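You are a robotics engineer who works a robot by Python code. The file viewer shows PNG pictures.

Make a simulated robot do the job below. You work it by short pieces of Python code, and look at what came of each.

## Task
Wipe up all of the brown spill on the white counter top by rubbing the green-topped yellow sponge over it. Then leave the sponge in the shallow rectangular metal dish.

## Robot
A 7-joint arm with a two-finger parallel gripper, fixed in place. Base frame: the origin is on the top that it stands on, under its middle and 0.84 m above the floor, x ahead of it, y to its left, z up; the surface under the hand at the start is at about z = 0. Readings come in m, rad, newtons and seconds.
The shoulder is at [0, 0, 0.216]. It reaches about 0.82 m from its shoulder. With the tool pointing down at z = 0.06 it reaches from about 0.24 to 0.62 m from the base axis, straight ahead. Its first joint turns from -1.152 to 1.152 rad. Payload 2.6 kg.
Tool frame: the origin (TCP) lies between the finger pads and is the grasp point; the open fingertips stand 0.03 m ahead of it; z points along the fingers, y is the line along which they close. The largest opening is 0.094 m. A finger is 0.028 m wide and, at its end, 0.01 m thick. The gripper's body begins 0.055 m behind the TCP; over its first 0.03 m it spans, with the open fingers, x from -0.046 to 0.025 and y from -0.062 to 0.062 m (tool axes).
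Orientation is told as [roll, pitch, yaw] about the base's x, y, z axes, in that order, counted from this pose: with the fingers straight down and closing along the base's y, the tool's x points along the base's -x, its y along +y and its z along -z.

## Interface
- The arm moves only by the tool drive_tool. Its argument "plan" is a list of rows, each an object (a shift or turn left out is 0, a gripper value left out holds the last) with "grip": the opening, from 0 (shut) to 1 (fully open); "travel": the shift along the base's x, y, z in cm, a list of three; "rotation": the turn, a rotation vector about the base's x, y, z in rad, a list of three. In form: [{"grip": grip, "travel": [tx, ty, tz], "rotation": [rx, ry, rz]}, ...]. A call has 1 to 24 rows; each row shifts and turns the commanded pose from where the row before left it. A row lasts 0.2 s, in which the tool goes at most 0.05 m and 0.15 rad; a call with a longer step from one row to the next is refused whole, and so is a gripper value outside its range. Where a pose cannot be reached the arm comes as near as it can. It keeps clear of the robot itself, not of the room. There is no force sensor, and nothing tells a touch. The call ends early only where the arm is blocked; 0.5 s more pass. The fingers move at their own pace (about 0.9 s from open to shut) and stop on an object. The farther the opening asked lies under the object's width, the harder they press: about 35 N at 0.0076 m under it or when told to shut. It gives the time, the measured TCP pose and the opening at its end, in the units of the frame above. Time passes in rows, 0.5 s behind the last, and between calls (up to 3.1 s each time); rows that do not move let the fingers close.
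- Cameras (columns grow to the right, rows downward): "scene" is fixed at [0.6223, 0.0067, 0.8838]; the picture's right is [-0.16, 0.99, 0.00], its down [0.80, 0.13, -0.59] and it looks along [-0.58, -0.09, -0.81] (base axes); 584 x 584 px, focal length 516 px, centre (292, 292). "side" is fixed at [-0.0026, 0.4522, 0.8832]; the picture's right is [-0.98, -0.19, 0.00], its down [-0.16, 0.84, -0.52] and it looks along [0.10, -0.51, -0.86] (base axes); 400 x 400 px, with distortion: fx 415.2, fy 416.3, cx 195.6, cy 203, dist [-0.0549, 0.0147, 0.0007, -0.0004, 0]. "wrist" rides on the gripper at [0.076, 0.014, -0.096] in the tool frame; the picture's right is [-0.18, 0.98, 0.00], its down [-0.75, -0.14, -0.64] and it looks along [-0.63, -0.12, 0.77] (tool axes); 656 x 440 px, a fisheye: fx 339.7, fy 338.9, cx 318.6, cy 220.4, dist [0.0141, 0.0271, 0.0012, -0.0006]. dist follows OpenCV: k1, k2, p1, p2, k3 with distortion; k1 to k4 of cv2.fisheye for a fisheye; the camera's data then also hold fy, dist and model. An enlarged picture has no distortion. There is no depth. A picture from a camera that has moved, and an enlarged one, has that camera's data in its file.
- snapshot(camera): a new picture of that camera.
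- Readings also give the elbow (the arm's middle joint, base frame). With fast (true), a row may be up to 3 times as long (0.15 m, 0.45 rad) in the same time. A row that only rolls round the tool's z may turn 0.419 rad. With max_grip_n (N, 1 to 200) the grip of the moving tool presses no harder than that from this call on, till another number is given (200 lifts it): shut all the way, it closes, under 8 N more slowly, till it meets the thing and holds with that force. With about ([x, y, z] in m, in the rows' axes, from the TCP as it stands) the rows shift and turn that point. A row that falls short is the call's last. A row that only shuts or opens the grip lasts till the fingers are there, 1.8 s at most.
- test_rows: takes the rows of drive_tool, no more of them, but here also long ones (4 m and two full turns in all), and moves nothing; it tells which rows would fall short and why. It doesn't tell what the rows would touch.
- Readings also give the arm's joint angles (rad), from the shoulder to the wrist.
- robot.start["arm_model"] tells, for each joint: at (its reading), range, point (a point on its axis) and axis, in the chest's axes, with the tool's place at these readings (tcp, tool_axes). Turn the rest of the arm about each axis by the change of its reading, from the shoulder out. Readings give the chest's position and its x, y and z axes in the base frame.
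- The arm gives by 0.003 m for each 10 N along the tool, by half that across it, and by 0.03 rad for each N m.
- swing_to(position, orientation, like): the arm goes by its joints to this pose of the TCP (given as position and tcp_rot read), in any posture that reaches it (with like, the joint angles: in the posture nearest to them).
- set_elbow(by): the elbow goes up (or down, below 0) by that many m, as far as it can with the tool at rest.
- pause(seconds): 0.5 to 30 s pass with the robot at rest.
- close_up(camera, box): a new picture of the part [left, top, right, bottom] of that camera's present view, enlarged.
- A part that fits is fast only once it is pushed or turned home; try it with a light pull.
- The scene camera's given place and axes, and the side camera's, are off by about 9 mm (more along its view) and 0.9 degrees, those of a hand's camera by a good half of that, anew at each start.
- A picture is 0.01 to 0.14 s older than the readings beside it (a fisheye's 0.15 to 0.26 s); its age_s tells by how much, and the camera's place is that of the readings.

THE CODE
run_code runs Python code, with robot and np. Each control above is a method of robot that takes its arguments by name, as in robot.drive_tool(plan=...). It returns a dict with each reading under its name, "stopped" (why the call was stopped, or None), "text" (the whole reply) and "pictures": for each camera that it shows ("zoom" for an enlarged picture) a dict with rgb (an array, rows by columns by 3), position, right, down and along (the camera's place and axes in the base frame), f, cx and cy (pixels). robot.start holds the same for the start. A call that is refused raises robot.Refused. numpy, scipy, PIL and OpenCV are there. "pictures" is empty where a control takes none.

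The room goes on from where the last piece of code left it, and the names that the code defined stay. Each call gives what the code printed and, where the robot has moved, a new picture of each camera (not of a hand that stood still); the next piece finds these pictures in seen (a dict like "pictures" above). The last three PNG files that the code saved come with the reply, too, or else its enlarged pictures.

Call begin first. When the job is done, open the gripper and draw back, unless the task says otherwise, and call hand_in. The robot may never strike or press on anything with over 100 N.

Request:
begin()

```text
The code runs in /workdir/runs/start0.
time_s: 0.0
position: [0.2917, -0.1499, 0.2221]
tcp_rot: [0.001, 0.0, -0.001]
grip_width: 0.0942
joint angles: [0.457, 0.024, -0.016, 1.976, -0.38, 1.347, -0.853]
elbow: [0.0342, -0.0168, 0.5232]
chest position: [0.0, 0.0005, 0.216]
chest axes: [[1.0, -0.0002, 0.0], [0.0002, 1.0, 0.0], [0.0, 0.0, 1.0]]
at 0 s; pictures: scene, wrist, side
```

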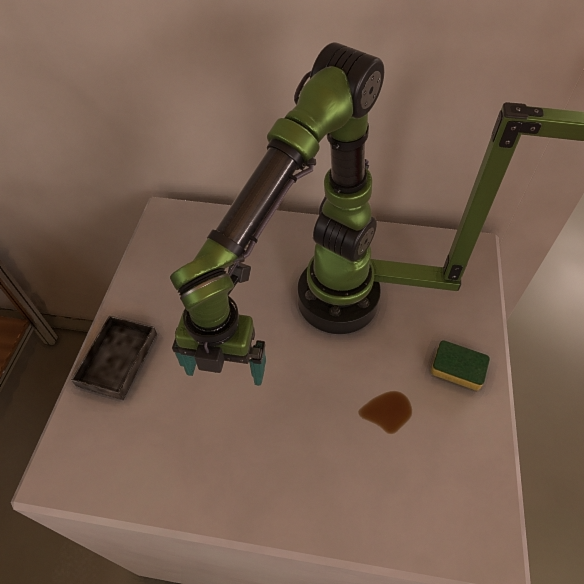

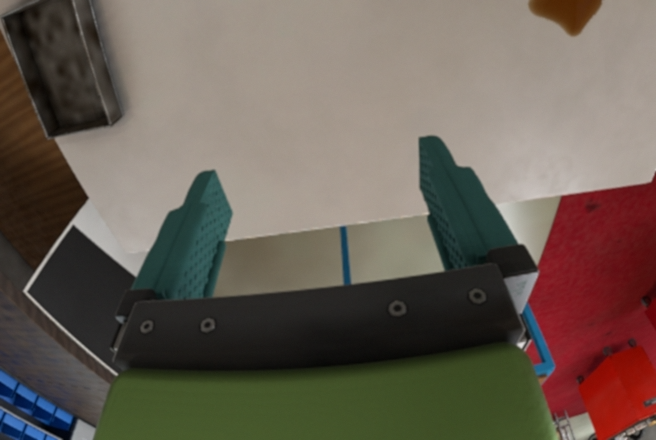

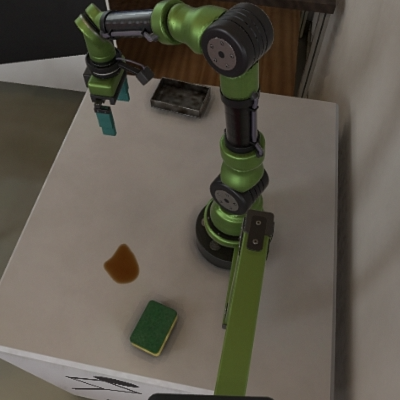

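```python
print(robot.start.keys())
for k,v in robot.start.items():
    if k not in ('pictures',): print(k, v)
for c,p in robot.start['pictures'].items():
    print(c,{k:(v if k!='rgb' else v.shape) for k,v in p.items()})
z1=robot.close_up(camera='scene',box=[340,320,510,490])
z2=robot.close_up(camera='scene',box=[50,290,180,420])
z3=robot.close_up(camera='side',box=[80,230,210,360])
from PIL import Image
for i,z in enumerate([z1,z2,z3]):
    print({k:(v if k!='rgb' else v.shape) for k,v in z['pictures']['zoom'].items()})
    Image.fromarray(z['pictures']['zoom']['rgb']).save(f'z{i}.png')
```

```text
dict_keys(['stopped', 'text', 'time_s', 'position', 'tcp_rot', 'grip_width', 'joint angles', 'elbow', 'chest position', 'chest axes', 'pictures', 'arm_model'])
stopped None
text time_s: 0.0
position: [0.2917, -0.1499, 0.2221]
tcp_rot: [0.001, 0.0, -0.001]
grip_width: 0.0942
joint angles: [0.457, 0.024, -0.016, 1.976, -0.38, 1.347, -0.853]
elbow: [0.0342, -0.0168, 0.5232]
chest position: [0.0, 0.0005, 0.216]
chest axes: [[1.0, -0.0002, 0.0], [0.0002, 1.0, 0.0], [0.0, 0.0, 1.0]]
time_s 0.0
position [0.2917, -0.1499, 0.2221]
tcp_rot [0.001, 0.0, -0.001]
grip_width 0.0942
joint angles [0.457, 0.024, -0.016, 1.976, -0.38, 1.347, -0.853]
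elbow [0.0342, -0.0168, 0.5232]
chest position [0.0, 0.0005, 0.216]
chest axes [[1.0, -0.0002, 0.0], [0.0002, 1.0, 0.0], [0.0, 0.0, 1.0]]
arm_model {'at': [0.45763, 0.02443, -0.01606, 1.97536, -0.37996, 1.34739, -0.85329], 'range': [[-1.11701, 1.11701], [-1.46608, 2.05949], [-2.56563, 2.56563], [0.03491, 2.56563], [-2.86234, 2.86234], [-2.86234, 2.86234], [-3.00197, 3.00197]], 'point': [[0.0, 0.0, -0.116], [0.0, 0.0, 0.0], [0.002, -0.001, 0.093], [0.0315, -0.016, 0.3092], [0.1221, -0.0624, 0.2932], [0.2927, -0.1499, 0.2056], [0.2927, -0.1499, 0.1406]], 'axis': [[0.0, 0.0, -1.0], [0.4418, 0.8971, 0.0], [0.0219, -0.0108, 0.9997], [0.4561, 0.8899, -0.0004], [0.8092, -0.4149, -0.416], [0.6526, 0.569, -0.5004], [0.0001, -0.0005, -1.0]], 'slides': [False, False, False, False, False, False, False], 'tcp': [0.2927, -0.15, 0.0056], 'tool_axes': [[-1.0, 0.0002, -0.0001], [0.0002, 1.0, -0.0005], [0.0001, -0.0005, -1.0]]}
scene {'position': array([0.6223, 0.0067, 0.8838]), 'right': array([-0.1589,  0.9873,  0.    ]), 'down': array([ 0.7959,  0.1281, -0.5917]), 'along': array([-0.5842, -0.094 , -0.8061]), 'f': 515.5, 'cx': 292.0, 'cy': 292.0, 'age_s': 0.106, 'rgb': (584, 584, 3)}
wrist {'position': array([ 0.2175, -0.1351,  0.3174]), 'right': array([ 1.862e-01,  9.825e-01, -3.000e-04]), 'down': array([ 0.7539, -0.1426,  0.6414]), 'along': array([ 0.6301, -0.1196, -0.7673]), 'f': 339.7, 'cx': 318.6, 'cy': 220.4, 'fy': 338.9, 'dist': array([ 0.0141,  0.0271,  0.0012, -0.0006]), 'model': 'fisheye', 'age_s': 0.203, 'rgb': (440, 656, 3)}
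side {'position': array([-0.0026,  0.4522,  0.8832]), 'right': array([-0.9824, -0.1869,  0.    ]), 'down': array([-0.16  ,  0.8407, -0.5172]), 'along': array([ 0.0967, -0.5081, -0.8558]), 'f': 415.2, 'cx': 195.6, 'cy': 203.0, 'fy': 416.3, 'dist': array([-0.0549,  0.0147,  0.0007, -0.0004,  0.    ]), 'model': 'radial', 'age_s': 0.083, 'rgb': (400, 400, 3)}
{'position': array([0.6223, 0.0067, 0.8838]), 'right': array([-0.1589,  0.9873,  0.    ]), 'down': array([ 0.7959,  0.1281, -0.5917]), 'along': array([-0.5842, -0.094 , -0.8061]), 'f': 1771.0, 'cx': -164.9, 'cy': -96.2, 'age_s': 0.106, 'rgb': (584, 584, 3)}
{'position': array([0.6223, 0.0067, 0.8838]), 'right': array([-0.1589,  0.9873,  0.    ]), 'down': array([ 0.7959,  0.1281, -0.5917]), 'along': array([-0.5842, -0.094 , -0.8061]), 'f': 2315.9, 'cx': 1087.1, 'cy': 9.0, 'age_s': 0.106, 'rgb': (584, 584, 3)}
{'position': array([-0.0026,  0.4522,  0.8832]), 'right': array([-0.9824, -0.1869,  0.    ]), 'down': array([-0.16  ,  0.8407, -0.5172]), 'along': array([ 0.0967, -0.5081, -0.8558]), 'f': 1264.7, 'cx': 355.7, 'cy': -82.0, 'age_s': 0.083, 'rgb': (400, 400, 3)}
at 0 s; pictures: z0.png, z1.png, z2.png
```

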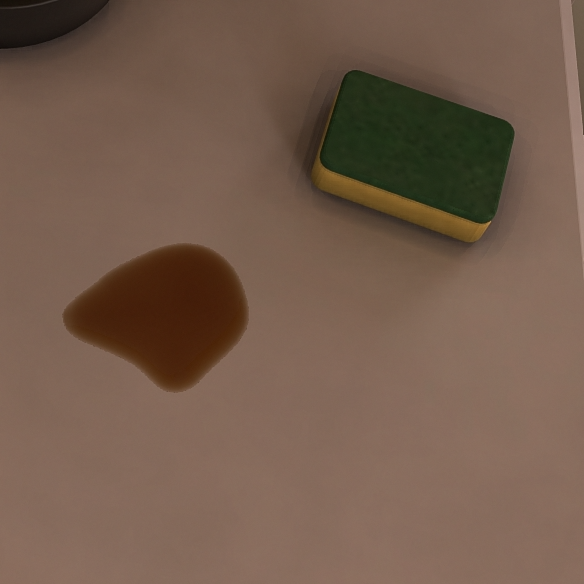

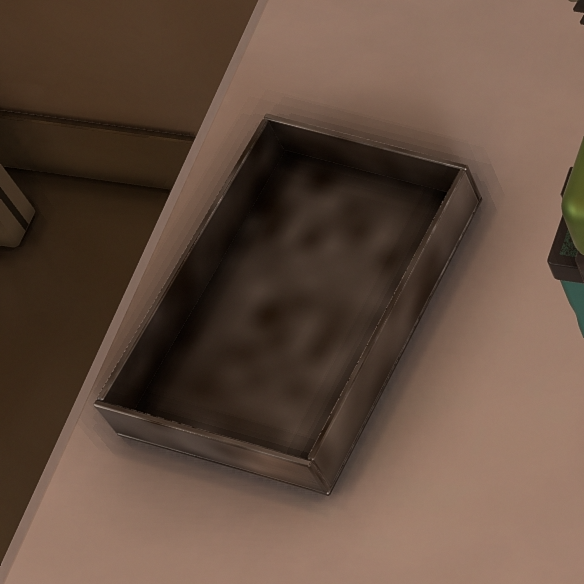

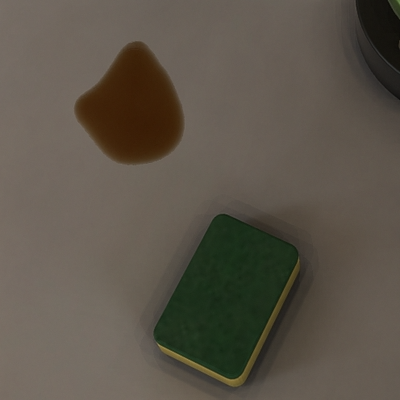

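```python
import cv2
def ray(p,u,v):
    f=p['f']; fy=p.get('fy',f)
    if p.get('model')=='fisheye':
        K=np.array([[f,0,p['cx']],[0,fy,p['cy']],[0,0,1.]])
        x,y=cv2.fisheye.undistortPoints(np.array([[[u,v]]],float),K,np.array(p['dist'],float))[0,0]
    elif p.get('model')=='radial':
        K=np.array([[f,0,p['cx']],[0,fy,p['cy']],[0,0,1.]])
        x,y=cv2.undistortPoints(np.array([[[u,v]]],float),K,np.array(p['dist'],float))[0,0]
    else:
        x=(u-p['cx'])/f; y=(v-p['cy'])/fy
    d=np.array(p['along'])+x*np.array(p['right'])+y*np.array(p['down'])
    return np.array(p['position']),d/np.linalg.norm(d)
def bp(p,u,v,z=0):
    o,d=ray(p,u,v); return o+d*(z-o[2])/d[2]
def tri(rs):
    A=np.zeros((3,3));b=np.zeros(3)
    for o,d in rs:
        M=np.eye(3)-np.outer(d,d);A+=M;b+=M@o
    x=np.linalg.solve(A,b)
    return x,[np.linalg.norm(np.cross(x-o,d)) for o,d in rs]
np.set_printoptions(precision=4,suppress=True)
A=z1['pictures']['zoom'];B=z2['pictures']['zoom'];C=z3['pictures']['zoom']
sa=[(347,66),(518,123),(491,227),(316,164)]
sc=[(303,250),(241,383),(150,341),(218,209)]
for a,c in zip(sa,sc):
    print(bp(A,*a,0.03),bp(C,*c,0.03),tri([ray(A,*a),ray(C,*c)]))
print('spill')
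for a,c in [((63,318),(135,41)),((176,392),(75,108))]:
    print(bp(A,*a,0.0),bp(C,*c,0.0),tri([ray(A,*a),ray(C,*c)]))
for a in [(185,243),(248,312),(225,255)]: print(bp(A,*a))
print('dish')
for b in [(267,117),(467,166),(311,463),(96,403)]: print(bp(B,*b,0.025))
for b in [(482,200),(329,494),(117,433)]: print(bp(B,*b,0.0))
print('sponge bottom', bp(A,476,244,0),bp(A,311,183,0))
```

```text
[0.0693 0.2083 0.03  ] [0.0797 0.2116 0.03  ] (array([0.0767, 0.2099, 0.037 ]), [np.float64(0.004276405272676729), np.float64(0.004276405272676734)])
[0.0912 0.3005 0.03  ] [0.101  0.3037 0.03  ] (array([0.0979, 0.3014, 0.0366]), [np.float64(0.0041016412551054815), np.float64(0.0041016412551054095)])
[0.1573 0.2823 0.03  ] [0.1657 0.2892 0.03  ] (array([0.1622, 0.2855, 0.0332]), [np.float64(0.005243550679417588), np.float64(0.005243550679417517)])
[0.1343 0.1911 0.03  ] [0.1434 0.1946 0.03  ] (array([0.1403, 0.193 , 0.0359]), [np.float64(0.0039860323046713095), np.float64(0.003986032304671143)])
spill
[0.2307 0.0657 0.    ] [0.2436 0.0684 0.    ] (array([0.2383, 0.0687, 0.0103]), [np.float64(0.004725582464084055), np.float64(0.004725582464084065)])
[0.2618 0.1265 0.    ] [0.2724 0.1302 0.    ] (array([0.2677, 0.1291, 0.0076]), [np.float64(0.00455103154202736), np.float64(0.004551031542027252)])
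[0.1771 0.1274 0.    ]
[ 0.2118  0.1621 -0.    ]
[0.1808 0.1491 0.    ]
dish
[ 0.1167 -0.4441  0.025 ]
[ 0.1273 -0.3482  0.025 ]
[ 0.2731 -0.3656  0.025 ]
[ 0.2616 -0.4619  0.025 ]
[ 0.1291 -0.3462  0.    ]
[ 0.275  -0.3643  0.    ]
[ 0.2628 -0.4612  0.    ]
sponge bottom [0.1526 0.2833 0.    ] [0.1296 0.1949 0.    ]
at 0 s; pictures: none, as the robot has not moved
```

```python
S=robot.start['pictures']['scene'];D=robot.start['pictures']['side'];W=robot.start['pictures']['wrist']
print('post',bp(S,458,289,0.0),bp(S,378,282,0),bp(D,225,328,0), tri([ray(S,515,108),ray(D,258,222)]))
from scipy.spatial.transform import Rotation as Rot
def rows_to(p0,r0,p1,r1,grip=None,step=0.04,astep=0.12):
    p0=np.array(p0,float);p1=np.array(p1,float)
    rv=(Rot.from_euler('xyz',r1)*Rot.from_euler('xyz',r0).inv()).as_rotvec()
    n=max(1,int(np.ceil(max(np.linalg.norm(p1-p0)/step,np.linalg.norm(rv)/astep))))
    rows=[]
    for i in range(n):
        r={'travel':((p1-p0)/n*100).tolist(),'rotation':(rv/n).tolist()}
        if grip is not None: r['grip']=grip
        rows.append(r)
    return rows
p0=robot.start['position'];r0=robot.start['tcp_rot']
pl=[{'travel':[-1,25,0],'rotation':[0,0,0.6]},{'travel':[-16.4,14.8,-5],'rotation':[0,0,0.72]},{'travel':[0,0,-13.5]},{'travel':[0,0,10]},{'travel':[10,-13,0]},{'travel':[0,0,-10]},{'travel':[0,0,10]},{'travel':[10,-20,0],'rotation':[0,0,-1.0]},{'travel':[-12.5,-32,0],'rotation':[0,0,-0.44]},{'travel':[0,0,-10]}]
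print(robot.test_rows(plan=pl)['text'])
```

```text
post [-0.0824  0.2524  0.    ] [-0.0741  0.0826  0.    ] [-0.0214  0.2184  0.    ] (array([-0.0327,  0.2113,  0.4648]), [np.float64(0.004141093068023258), np.float64(0.004141093068023257)])
every row is in reach
at 0 s; pictures: scene, wrist, side
```

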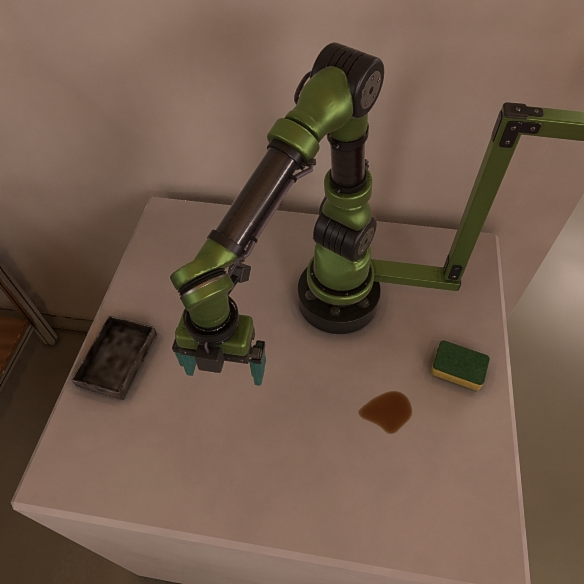

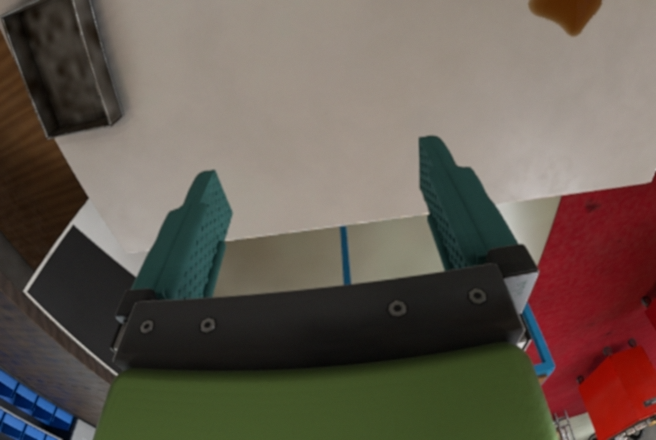

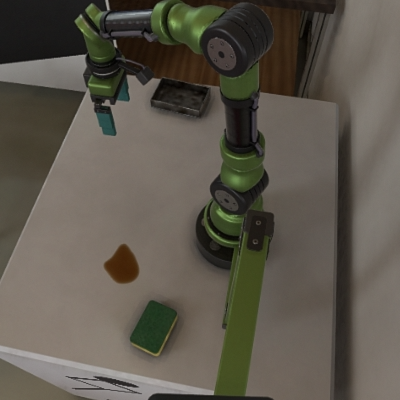

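```python
cur={'p':np.array(robot.start['position']),'r':np.array([0,0,0.])}
def go(p=None,r=None,grip=None,step=0.04,astep=0.12,extra=0,**kw):
    p=cur['p'] if p is None else np.array(p,float)
    r=cur['r'] if r is None else np.array(r,float)
    rows=rows_to(cur['p'],cur['r'],p,r,grip,step,astep)+[{}]*extra
    res=robot.drive_tool(plan=rows,**kw)
    cur['p']=p.copy();cur['r']=r.copy()
    print(res['stopped'],res['time_s'],res['position'],res['tcp_rot'],res['grip_width'],res['joint angles'])
    if res['stopped']: print(res['text'])
    return res
r1=go([0.22,-0.32,0.18],[0,0,-0.12])
r2=go([0.15,-0.40,0.13],[0,0,-0.12])
zd=robot.close_up(camera='wrist',box=[170,0,470,300])
Image.fromarray(zd['pictures']['zoom']['rgb']).save('zd.png')
print(r2['text'])
```

```text
None 1.6 [0.2199, -0.3187, 0.1812] [0.006, -0.003, -0.117] 0.0942 [0.759, 0.257, -0.248, 1.833, -0.271, 1.251, -1.265]
None 2.8 [0.1506, -0.4019, 0.129] [0.006, -0.003, -0.117] 0.0942 [0.949, 0.466, -0.339, 1.737, -0.126, 1.141, -1.553]
time_s: 2.8
position: [0.1506, -0.4019, 0.129]
tcp_rot: [0.006, -0.003, -0.117]
grip_width: 0.0942
joint angles: [0.949, 0.466, -0.339, 1.737, -0.126, 1.141, -1.553]
elbow: [0.0863, -0.1374, 0.4794]
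joints allow a turn about the tool's z of: [6.283, -1.571]
chest position: [0.0, 0.0005, 0.216]
chest axes: [[1.0, 0.0, 0.0], [0.0, 1.0, 0.0], [0.0, 0.0, 1.0]]
at 3 s; pictures: scene, wrist, side, zd.png
```

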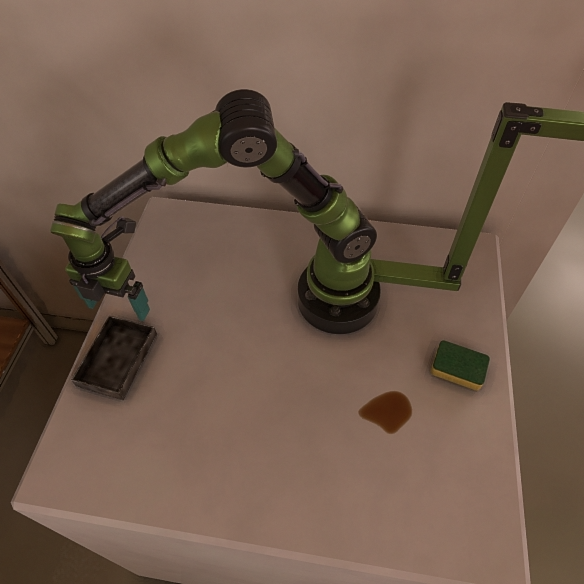

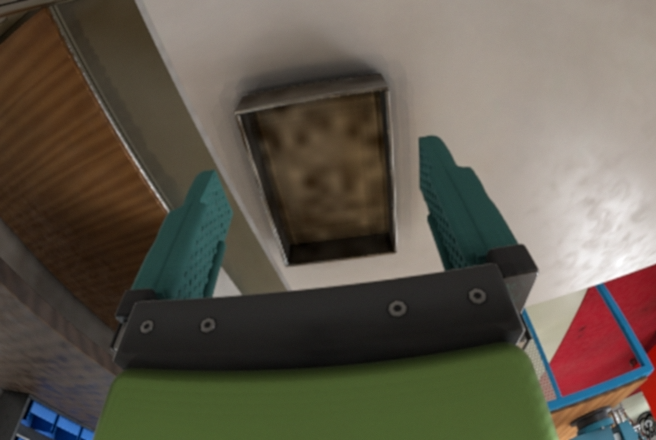

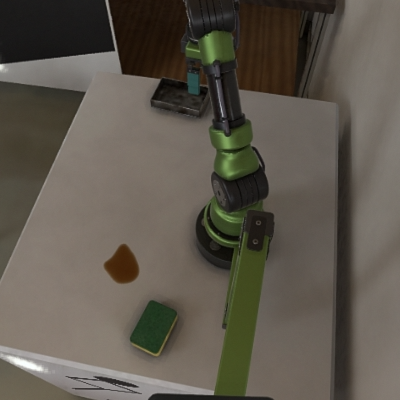

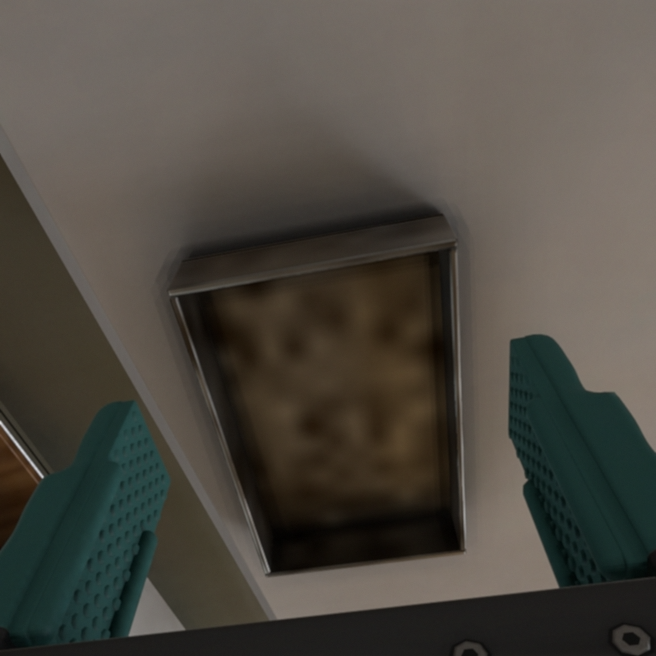

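```python
ZD=zd['pictures']['zoom']
print({k:(v if k!='rgb' else v.shape) for k,v in ZD.items()})
dc=[(169,293),(457,242),(465,550),(268,574)]
db=[(267,117),(467,166),(311,463),(96,403)]
for c,b in zip(dc,db): print(bp(ZD,*c,0.025),tri([ray(ZD,*c),ray(B,*b)]))
print(bp(ZD,183,260,0),bp(ZD,443,215,0))
r3=go([0.21,-0.40,0.13],[0,0,-0.12],extra=2)
zd2=robot.close_up(camera='wrist',box=[170,0,470,300])
Image.fromarray(zd2['pictures']['zoom']['rgb']).save('zd2.png')
```

```text
{'position': array([ 0.077 , -0.3763,  0.2234]), 'right': array([0.2974, 0.9547, 0.0044]), 'down': array([ 0.7294, -0.2301,  0.6442]), 'along': array([ 0.6161, -0.1884, -0.7648]), 'f': 599.8, 'cx': 324.4, 'cy': 493.1, 'age_s': 0.209, 'rgb': (656, 656, 3)}
[ 0.1368 -0.4489  0.025 ] (array([ 0.1292, -0.437 ,  0.0467]), [np.float64(0.0038112318123620574), np.float64(0.0038112318123620756)])
[ 0.1493 -0.3535  0.025 ] (array([ 0.1397, -0.3487,  0.0405]), [np.float64(0.007649128396438582), np.float64(0.007649128396438721)])
[ 0.2902 -0.3725  0.025 ] (array([ 0.2776, -0.3676,  0.0337]), [np.float64(0.005538556043429031), np.float64(0.005538556043429117)])
[ 0.2778 -0.4667  0.025 ] (array([ 0.2657, -0.4591,  0.0356]), [np.float64(0.0026112546094508465), np.float64(0.0026112546094508846)])
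[ 0.1347 -0.4475  0.    ] [ 0.1478 -0.3538  0.    ]
None 3.9 [0.2115, -0.3997, 0.1301] [0.004, -0.003, -0.117] 0.0942 [0.855, 0.534, -0.311, 1.621, -0.141, 1.197, -1.436]
at 4 s; pictures: scene, wrist, side, zd2.png
```

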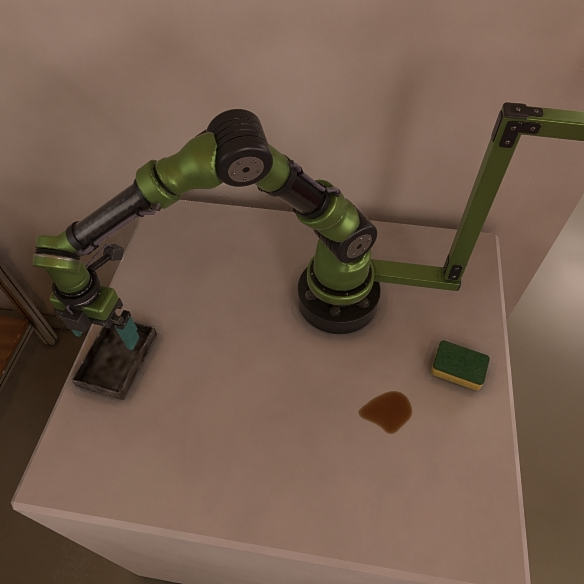

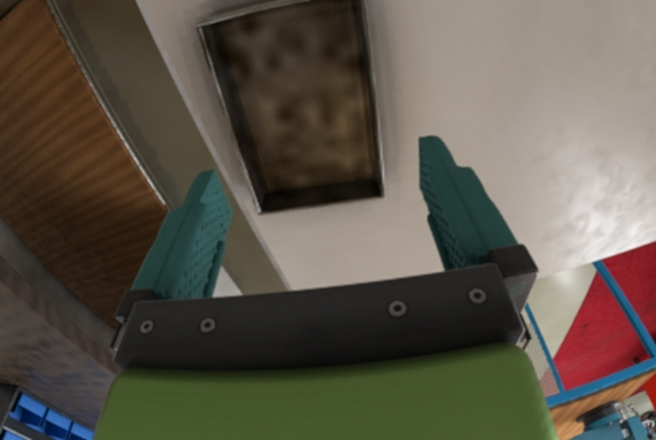

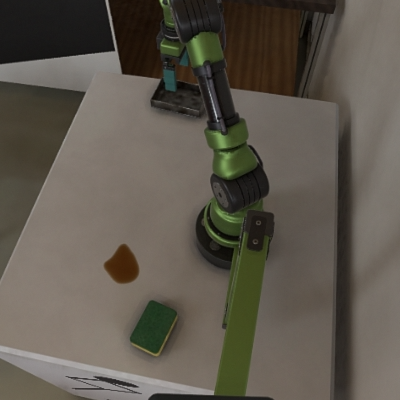

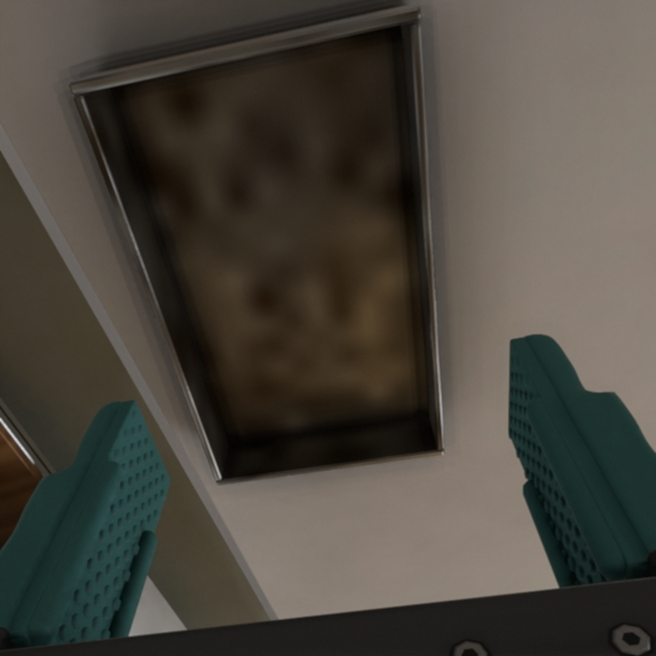

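```python
ZD2=zd2['pictures']['zoom']
dc2=[(72,88),(420,11),(443,452),(218,482)]
for c,b in zip(dc,dc2): print(bp(ZD2,*b,0.025),tri([ray(ZD,*c),ray(ZD2,*b)]))
r4=go([0.30,-0.12,0.17],[0,0,0.0])
r5=go([0.24,0.11,0.13],[0,0,0.5],extra=2)
zs=robot.close_up(camera='wrist',box=[170,0,470,300])
Image.fromarray(zs['pictures']['zoom']['rgb']).save('zs.png')
```

```text
[ 0.1371 -0.4488  0.025 ] (array([ 0.1371, -0.4493,  0.0239]), [np.float64(3.894444449350643e-05), np.float64(3.894444449355934e-05)])
[ 0.1495 -0.3536  0.025 ] (array([ 0.1495, -0.3535,  0.0244]), [np.float64(8.74224201901548e-05), np.float64(8.742242019006054e-05)])
[ 0.2913 -0.3728  0.025 ] (array([ 0.2941, -0.3726,  0.0213]), [np.float64(0.0001757560347635568), np.float64(0.00017575603476355887)])
[ 0.2781 -0.4672  0.025 ] (array([ 0.2784, -0.4672,  0.0245]), [np.float64(0.0002298376447462461), np.float64(0.00022983764474632454)])
None 6.0 [0.2988, -0.121, 0.1707] [-0.006, 0.005, -0.004] 0.0942 [0.274, 0.082, -0.11, 2.093, -0.307, 1.136, -0.691]
None 8.1 [0.241, 0.1117, 0.1309] [-0.003, -0.002, 0.502] 0.0942 [-0.131, -0.021, 0.298, 2.358, -0.241, 0.934, -0.323]
at 8 s; pictures: scene, wrist, side, zs.png
```

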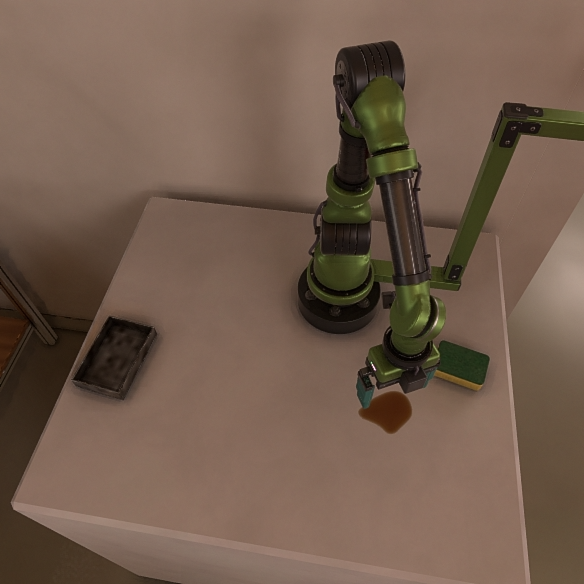

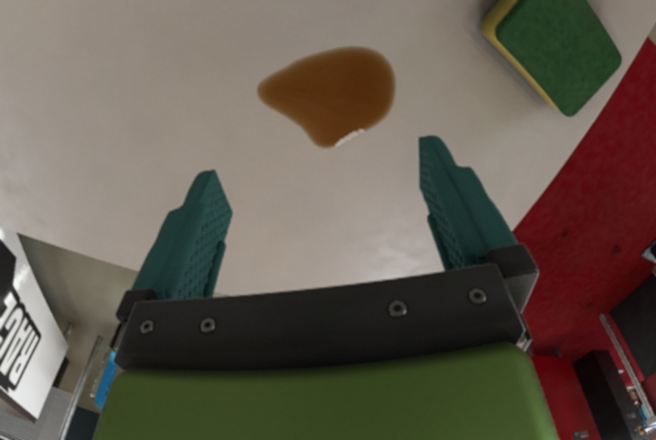

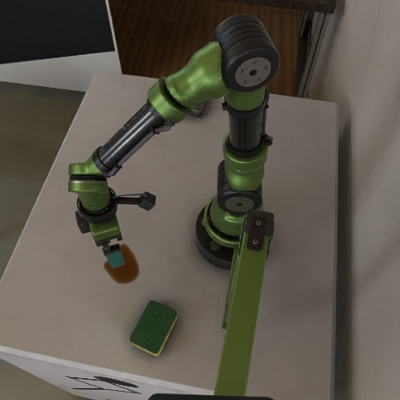

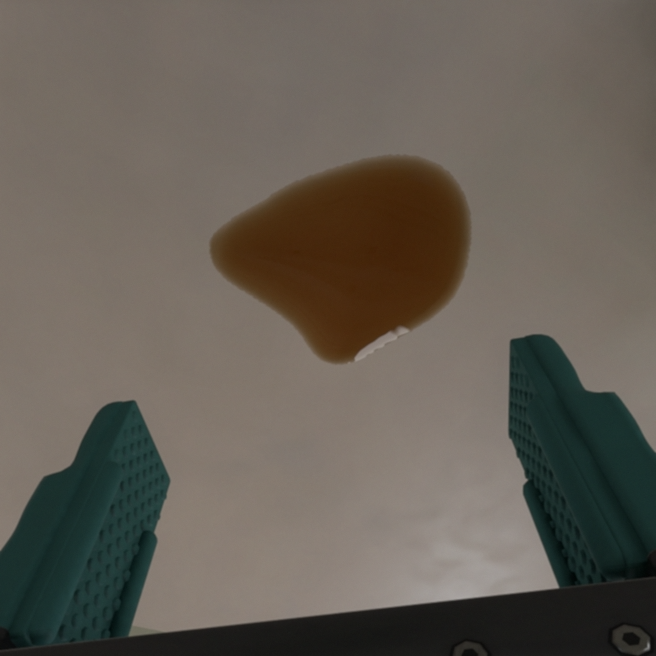

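```python
ZS=zs['pictures']['zoom']
def proj(p,X):
    d=np.array(X)-p['position'];x=d@p['right'];y=d@p['down'];z=d@p['along']
    if p.get('model')=='fisheye':
        K=np.array([[p['f'],0,p['cx']],[0,p['fy'],p['cy']],[0,0,1.]])
        return cv2.fisheye.distortPoints(np.array([[[x/z,y/z]]]),K,np.array(p['dist'],float))[0,0]
    return np.array([p['cx']+p['f']*x/z,p['cy']+p.get('fy',p['f'])*y/z])
R0=np.diag([-1,1,-1.])
def toolR(res): return Rot.from_euler('xyz',res['tcp_rot']).as_matrix()@R0
Rt=toolR(r5);P=np.array(r5['position'])
for t in [(0.014,-0.047,0.03),(-0.014,-0.047,0.03),(0.014,0.047,0.03),(-0.014,0.047,0.03)]:
    print(t,proj(ZS,P+Rt@t))
for uv in [(134,402),(170,481),(511,341),(509,433)]:
    o,d=ray(ZS,*uv);o=Rt.T@(o-P);d=Rt.T@d
    print(uv,o+d*(0.03-o[2])/d[2])
im=ZS['rgb'].astype(int)
m=((im[...,0]-im[...,2])>35).astype(np.uint8); m[400:]=0
cs,_=cv2.findContours(m,cv2.RETR_EXTERNAL,cv2.CHAIN_APPROX_NONE);c=max(cs,key=len)[:,0]
spill=np.array([bp(ZS,*u)[:2] for u in c])
print(spill.min(0),spill.max(0),spill.mean(0));print(spill[::40])
r6=go([0.115,0.235,0.13],[0,0,1.33],extra=2,step=0.03,astep=0.1)
zp=robot.close_up(camera='wrist',box=[170,0,470,300])
Image.fromarray(zp['pictures']['zoom']['rgb']).save('zp.png')
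```

```text
(0.014, -0.047, 0.03) [118.7597 389.0437]
(-0.014, -0.047, 0.03) [160.4898 479.0388]
(0.014, 0.047, 0.03) [520.8544 320.3471]
(-0.014, 0.047, 0.03) [518.1522 425.0575]
(134, 402) [ 0.0099 -0.0448  0.03  ]
(170, 481) [-0.0151 -0.0447  0.03  ]
(511, 341) [0.0094 0.0449 0.03  ]
(509, 433) [-0.016   0.0448  0.03  ]
[0.1989 0.0702] [0.2791 0.1629] [0.2356 0.1201]
[[0.2013 0.1219]
 [0.2077 0.11  ]
 [0.2158 0.0983]
 [0.2258 0.0872]
 [0.2374 0.0762]
 [0.2519 0.0715]
 [0.2603 0.0857]
 [0.2659 0.1032]
 [0.2779 0.1207]
 [0.2726 0.1355]
 [0.2572 0.147 ]
 [0.2462 0.159 ]
 [0.2296 0.1628]
 [0.2159 0.158 ]
 [0.2044 0.1498]
 [0.1991 0.1352]]
None 10.3 [0.1152, 0.2358, 0.1299] [-0.002, -0.003, 1.33] 0.0942 [-0.476, -0.03, 0.632, 2.37, -0.222, 0.925, -0.482]
at 10 s; pictures: scene, wrist, side, zp.png
```

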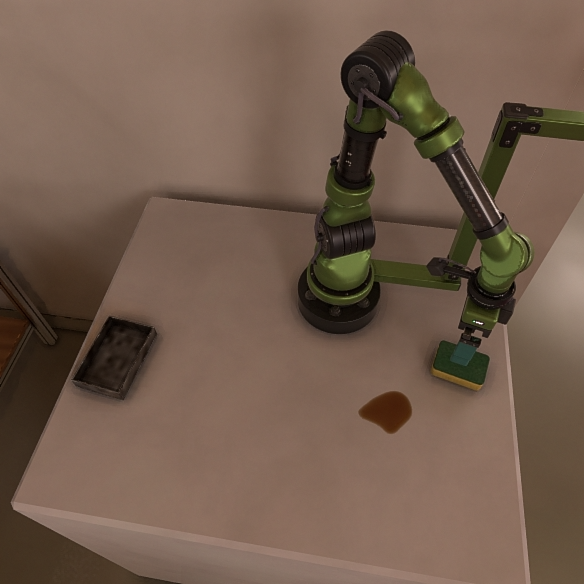

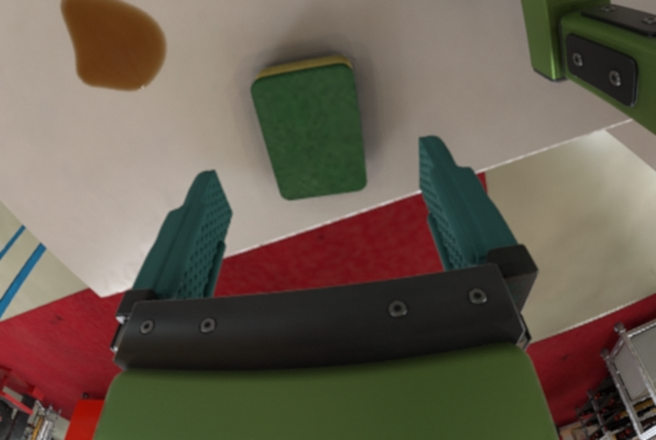

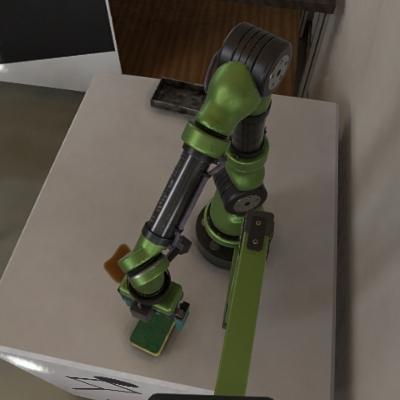

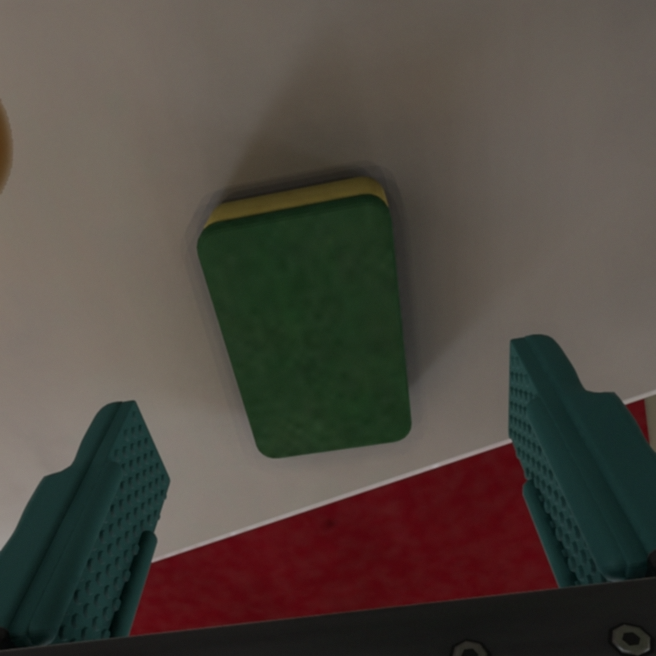

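```python
ZP=zp['pictures']['zoom']
def green_rect(Z,z):
    im=Z['rgb'].astype(int)
    m=((im[...,1]-im[...,0]>10)&(im[...,1]-im[...,2]>12)).astype(np.uint8)
    m=cv2.morphologyEx(m,cv2.MORPH_OPEN,np.ones((3,3)))
    cs,_=cv2.findContours(m,cv2.RETR_EXTERNAL,cv2.CHAIN_APPROX_NONE);c=max(cs,key=cv2.contourArea)[:,0]
    pts=np.array([bp(Z,*u,z)[:2] for u in c],np.float32)
    return cv2.minAreaRect(pts*1000)
for z in (0.025,0.03,0.035): print(z,green_rect(ZP,z))
r7=go([0.123,0.25,0.085],[0,0,1.33],extra=2,step=0.02)
zp2=robot.close_up(camera='wrist',box=[170,0,470,300])
ZP2=zp2['pictures']['zoom']
Image.fromarray(ZP2['rgb']).save('zp2.png')
for z in (0.025,0.03,0.035): print(z,green_rect(ZP2,z))
```

```text
0.025 ((127.664306640625, 253.17181396484375), (93.20838165283203, 62.87761306762695), 75.5844497680664)
0.03 ((126.55577087402344, 250.96368408203125), (90.8687973022461, 61.29935836791992), 75.58446502685547)
0.035 ((125.44721984863281, 248.75552368164062), (88.52922821044922, 59.72110366821289), 75.58444213867188)
None 11.4 [0.1235, 0.2506, 0.0822] [-0.001, -0.002, 1.327] 0.0942 [-0.527, 0.187, 0.621, 2.361, -0.375, 0.737, -0.23]
0.025 ((127.94654846191406, 252.67550659179688), (92.47159576416016, 62.562076568603516), 75.61497497558594)
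0.03 ((126.74126434326172, 250.35635375976562), (89.47122192382812, 60.532142639160156), 75.6149673461914)
0.035 ((125.53597259521484, 248.0372314453125), (86.47084045410156, 58.50223922729492), 75.61495971679688)
at 11 s; pictures: scene, wrist, side, zp2.png
```

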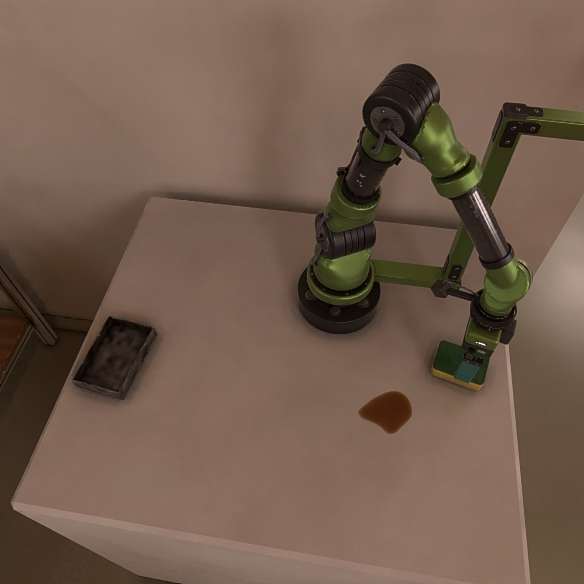

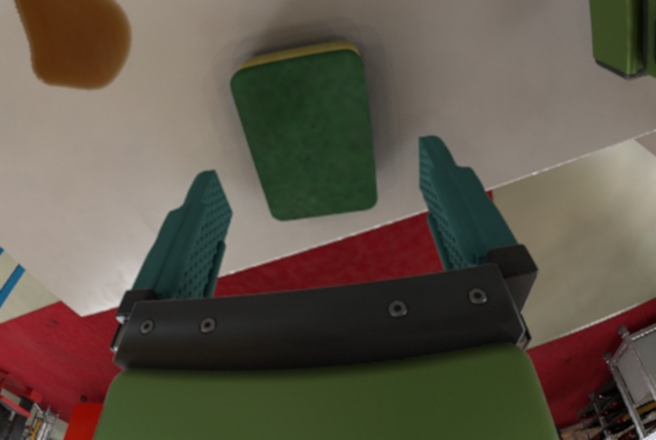

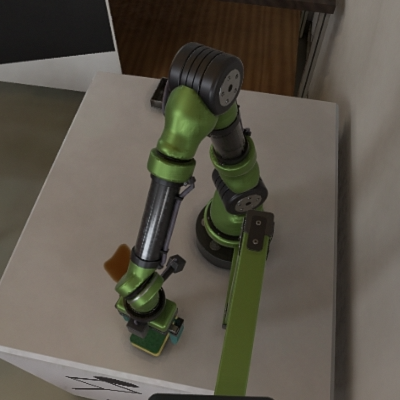

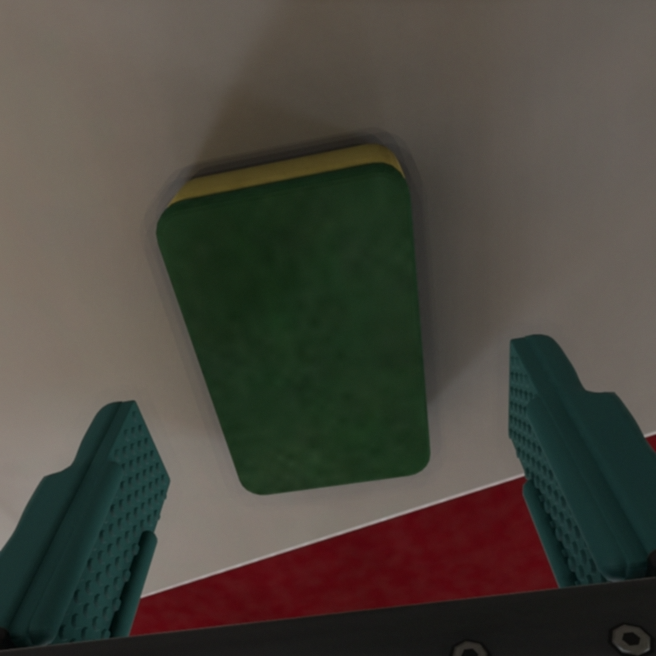

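```python
from scipy.optimize import least_squares
from scipy.spatial import cKDTree
def spill_contour(p,box):
    im=p['rgb'].astype(float)
    s=(im[...,0]-im[...,2])/(im[...,0]+im[...,2]+1)
    m=np.zeros(s.shape,np.uint8);l,t,r,b=box
    m[t:b,l:r]=(s[t:b,l:r]>0.22)
    cs,_=cv2.findContours(m,cv2.RETR_EXTERNAL,cv2.CHAIN_APPROX_NONE);c=max(cs,key=cv2.contourArea)[:,0]
    return c[c[:,1]>2].astype(float)
views=[(r5,[240,30,420,160]),(r6,[40,0,190,110]),(r7,[0,0,150,110]),(robot.start,[510,0,620,60])]
VV=[]
for res,box in views:
    p=res['pictures']['wrist'];c=spill_contour(p,box)
    Rt=toolR(res);P=np.array(res['position'])
    ds=np.array([Rt.T@ray(p,*u)[1] for u in c]);o=Rt.T@(p['position']-P)
    VV.append((Rt,P,o,ds));print(o,len(c))
def onplane(V,x,z=0):
    Rt,P,o,ds=V
    o2=P+Rt@(o+x[:3]);d2=(Rot.from_rotvec(x[3:6]).apply(ds))@Rt.T
    return (o2+d2*((z-o2[2])/d2[:,2])[:,None])[:,:2]
def resid(x):
    ref=onplane(VV[0],x,x[6]);T=cKDTree(ref)
    out=[T.query(onplane(V,x,x[6])[::3])[0]/0.001/3 for V in VV[1:]]
    return np.concatenate(out+[x[:3]/0.004,x[3:6]/0.007,[x[6]/0.001]])
x0=np.zeros(7);print(np.abs(resid(x0)).mean()*3)
s=least_squares(resid,x0,x_scale=0.001,diff_step=None);print(s.x,np.abs(s.fun).mean()*3)
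for V in VV: 
    a=onplane(V,x0);b=onplane(V,s.x,s.x[6]);print(a.max(0),b.max(0))
za=robot.close_up(camera='scene',box=[415,315,512,412])
Image.fromarray(za['pictures']['zoom']['rgb']).save('za.png')
```

```text
Traceback (most recent call last):
  File "code9", line 14, in <module>
    p=res['pictures']['wrist'];c=spill_contour(p,box)
      ~~~~~~~~~~~~~~~^^^^^^^^^
KeyError: 'wrist'
at 11 s; pictures: none, as the robot has not moved
```

```python
from scipy.optimize import least_squares
from scipy.spatial import cKDTree
print(r7['pictures'].keys(), seen.keys())
W7=seen['wrist']
views=[(r5,ZS,[190,130,500,380]),(r7,W7,[0,0,150,110]),(robot.start,W,[510,0,620,60])]
VV=[]
for res,p,box in views:
    c=spill_contour(p,box)
    Rt=toolR(res);P=np.array(res['position'])
    ds=np.array([Rt.T@ray(p,*u)[1] for u in c]);o=Rt.T@(p['position']-P)
    VV.append((Rt,P,o,ds));print(o,len(c))
def onplane(V,x,z=0):
    Rt,P,o,ds=V
    o2=P+Rt@(o+x[:3]);d2=(Rot.from_rotvec(x[3:6]).apply(ds))@Rt.T
    return (o2+d2*((z-o2[2])/d2[:,2])[:,None])[:,:2]
def resid(x):
    ref=onplane(VV[0],x,x[6]);T=cKDTree(ref)
    out=[T.query(onplane(V,x,x[6])[::3])[0]/0.001/3 for V in VV[1:]]
    return np.concatenate(out+[x[:3]/0.004,x[3:6]/0.007,[x[6]/0.001]])
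x0=np.zeros(7);print(np.abs(resid(x0)).mean()*3)
s=least_squares(resid,x0,x_scale=0.001);print(s.x,np.abs(s.fun).mean()*3)
for V in VV: 
    a=onplane(V,x0);b=onplane(V,s.x,s.x[6]);print(a.max(0),b.max(0))
za=robot.close_up(camera='scene',box=[415,315,512,412])
Image.fromarray(za['pictures']['zoom']['rgb']).save('za.png')
```

```text
dict_keys([]) dict_keys(['scene', 'wrist', 'side'])
[ 0.0769  0.0145 -0.0957] 633
[ 0.075   0.0149 -0.0971] 227
[ 0.0742  0.0148 -0.0953] 85
8.04367448346116
[ 0.0086  0.0024 -0.0084  0.0043  0.0079 -0.0032 -0.0005] 0.88548917559645
[0.279  0.1628] [0.2729 0.1619]
[0.2666 0.1707] [0.2723 0.1612]
[0.2835 0.1494] [0.273  0.1572]
at 11 s; pictures: za.png
```

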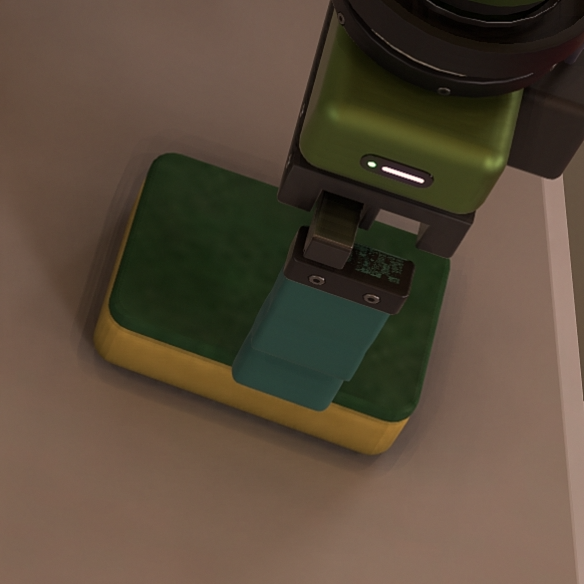

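```python
def fix(p,res,x):
    Rt=toolR(res);q=dict(p)
    q['position']=p['position']+Rt@x[:3]
    M=Rt@Rot.from_rotvec(x[3:6]).as_matrix()@Rt.T
    for k in ('right','down','along'): q[k]=M@p[k]
    return q
tips=[(134,402),(170,481),(511,341),(509,433)]
def tipsxy(x):
    Z=fix(ZS,r5,x);Rt=toolR(r5);P=np.array(r5['position']);out=[]
    for uv in tips:
        o,d=ray(Z,*uv);o=Rt.T@(o-P);d=Rt.T@d
        out.append(o+d*(0.03-o[2])/d[2])
    return np.array(out)
print(tipsxy(s.x))
def resid2(x):
    t=tipsxy(x)
    return np.concatenate([resid(x),[t[:,0].mean()/0.0005,t[:,1].mean()/0.0005,(np.abs(t[:,1]).mean()-0.0475)/0.0007]])
s2=least_squares(resid2,s.x,x_scale=0.001);print(s2.x,np.abs(resid(s2.x)).mean()*3);print(tipsxy(s2.x))
for X in (s.x,s2.x):
    for z in (0.025,0.03,0.035): print(z,green_rect(fix(ZP,r6,X),z),green_rect(fix(ZP2,r7,X),z))
    for c,b in zip(dc,dc2): print(tri([ray(fix(ZD,r2,X),*c),ray(fix(ZD2,r3,X),*b)])[0])
    sp=onplane(VV[0],X);print(sp.min(0),sp.max(0))
ZA=za['pictures']['zoom']
print(bp(ZA,200,397,0),[bp(ZA,210,358,z) for z in (0.02,0.025,0.03)])
```

```text
[[ 0.0151 -0.0465  0.03  ]
 [-0.0114 -0.0463  0.03  ]
 [ 0.0151  0.0489  0.03  ]
 [-0.0118  0.0488  0.03  ]]
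[ 0.0078  0.0018 -0.0095  0.005   0.0068 -0.0006 -0.0007] 0.8472638712571752
[[ 0.0137 -0.048   0.03  ]
 [-0.0131 -0.0478  0.03  ]
 [ 0.0134  0.0482  0.03  ]
 [-0.0136  0.048   0.03  ]]
0.025 ((125.1283187866211, 246.968505859375), (96.43341064453125, 65.42253875732422), 75.7694320678711) ((125.46771240234375, 247.10704040527344), (96.78417205810547, 65.89283752441406), 75.89860534667969)
0.03 ((124.01849365234375, 244.81024169921875), (94.1106185913086, 63.846702575683594), 75.7693862915039) ((124.26364135742188, 244.83860778808594), (93.80606079101562, 63.86527633666992), 75.89864349365234)
0.035 ((122.90859985351562, 242.65200805664062), (91.787841796875, 62.2708854675293), 75.76945495605469) ((123.0595932006836, 242.57012939453125), (90.82795715332031, 61.837730407714844), 75.89862823486328)
[ 0.1274 -0.4465  0.0321]
[ 0.1395 -0.3506  0.032 ]
[ 0.2854 -0.3692  0.0267]
[ 0.2695 -0.4644  0.0309]
[0.1898 0.0661] [0.2727 0.1617]
0.025 ((126.63099670410156, 248.1895751953125), (97.02423095703125, 65.78580474853516), 75.62032318115234) ((126.90498352050781, 248.32968139648438), (97.52406311035156, 66.35038757324219), 75.75499725341797)
0.03 ((125.50988006591797, 246.02854919433594), (94.6989974975586, 64.20921325683594), 75.6205062866211) ((125.68933868408203, 246.05825805664062), (94.54246520996094, 64.32183837890625), 75.75505065917969)
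0.035 ((124.38880920410156, 243.86749267578125), (92.37374114990234, 62.63262176513672), 75.62060546875) ((124.4737548828125, 243.78675842285156), (91.56083679199219, 62.29329299926758), 75.7550048828125)
[ 0.1281 -0.4475  0.0333]
[ 0.1404 -0.3516  0.0331]
[ 0.2862 -0.3706  0.028 ]
[ 0.2702 -0.4657  0.0321]
[0.1914 0.0656] [0.2747 0.1617]
[ 0.1406  0.2279 -0.    ] [array([0.1375, 0.2262, 0.02  ]), array([0.1403, 0.2249, 0.025 ]), array([0.1431, 0.2236, 0.03  ])]
at 11 s; pictures: none, as the robot has not moved
```

```python
XC=(s.x+s2.x)/2
r8=go([0.1245,0.2452,0.072],[0,0,1.322],extra=2,step=0.01)
r9=go([0.1245,0.2452,0.044],[0,0,1.322],extra=2,step=0.01)
za=robot.close_up(camera='scene',box=[415,315,512,412])
Image.fromarray(za['pictures']['zoom']['rgb']).save('za.png')
zb=robot.close_up(camera='side',box=[110,280,200,370])
Image.fromarray(zb['pictures']['zoom']['rgb']).save('zb.png')
```

```text
None 12.3 [0.1249, 0.2457, 0.0707] [0.0, -0.004, 1.317] 0.0942 [-0.536, 0.216, 0.599, 2.384, -0.396, 0.679, -0.183]
None 13.6 [0.1255, 0.2445, 0.0443] [-0.002, -0.004, 1.317] 0.0942 [-0.599, 0.309, 0.538, 2.402, -0.482, 0.571, -0.051]
at 14 s; pictures: scene, wrist, side, za.png, zb.png
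```

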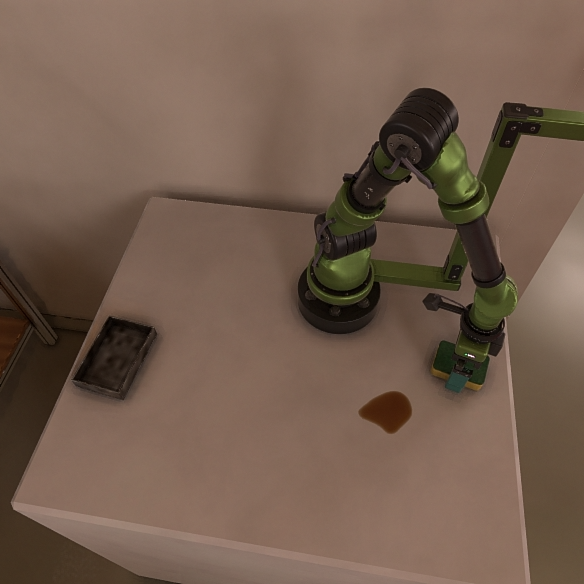

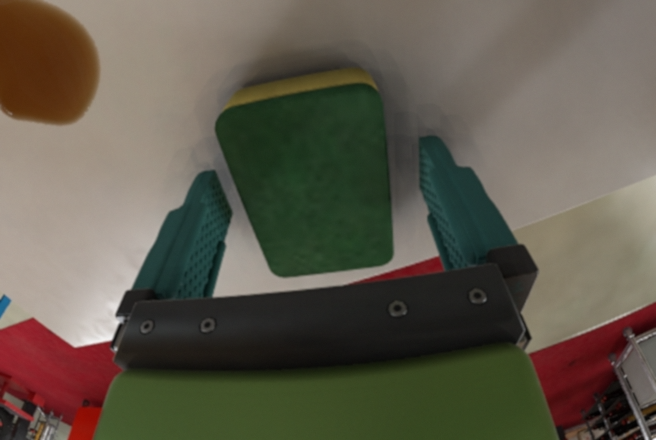

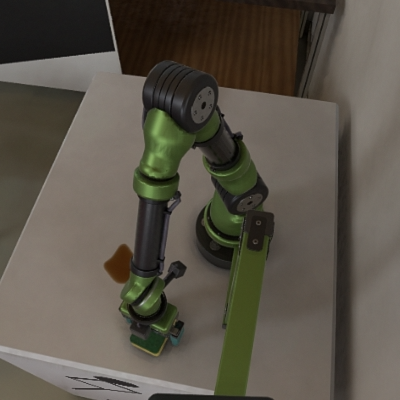

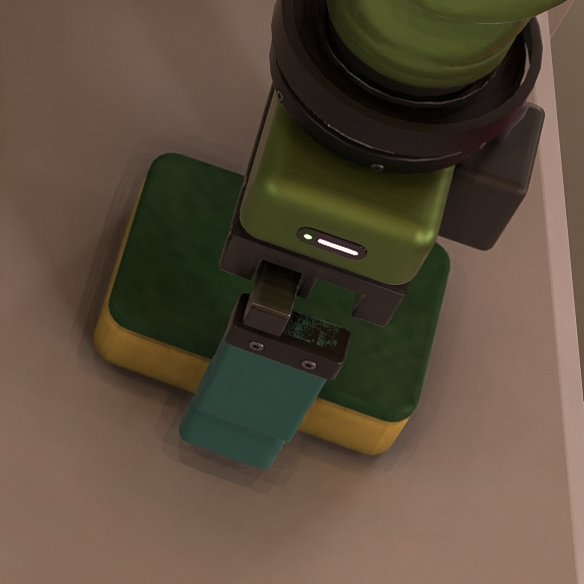

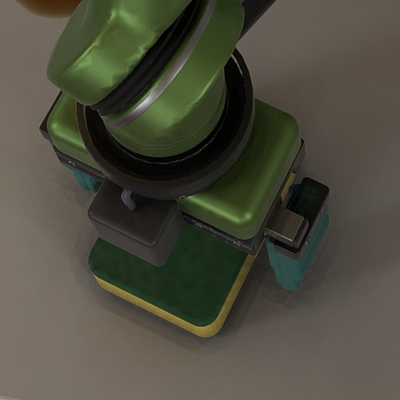

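```python
r10=go([0.1242,0.2455,0.041],[0,0,1.324],extra=1,step=0.01)
r11=robot.drive_tool(plan=[{'grip':0.0},{},{},{}],max_grip_n=28)
print(r11['text'])
za=robot.close_up(camera='scene',box=[415,315,512,412])
Image.fromarray(za['pictures']['zoom']['rgb']).save('za.png')
zg=robot.close_up(camera='wrist',box=[170,20,470,320])
Image.fromarray(zg['pictures']['zoom']['rgb']).save('zg.png')
```

```text
None 14.3 [0.1255, 0.2458, 0.041] [-0.002, -0.004, 1.319] 0.0942 [-0.607, 0.319, 0.529, 2.402, -0.492, 0.56, -0.037]
time_s: 17.8
position: [0.1251, 0.2463, 0.0421]
tcp_rot: [-0.004, -0.004, 1.32]
grip_width: 0.0231
joint angles: [-0.607, 0.316, 0.531, 2.402, -0.49, 0.562, -0.038]
elbow: [0.0904, 0.0773, 0.5045]
joints allow a turn about the tool's z of: [3.316, -3.491]
chest position: [0.0, 0.0005, 0.216]
chest axes: [[1.0, 0.0, 0.0], [0.0, 1.0, 0.0], [0.0, 0.0, 1.0]]
at 18 s; pictures: scene, wrist, side, za.png, zg.png
```

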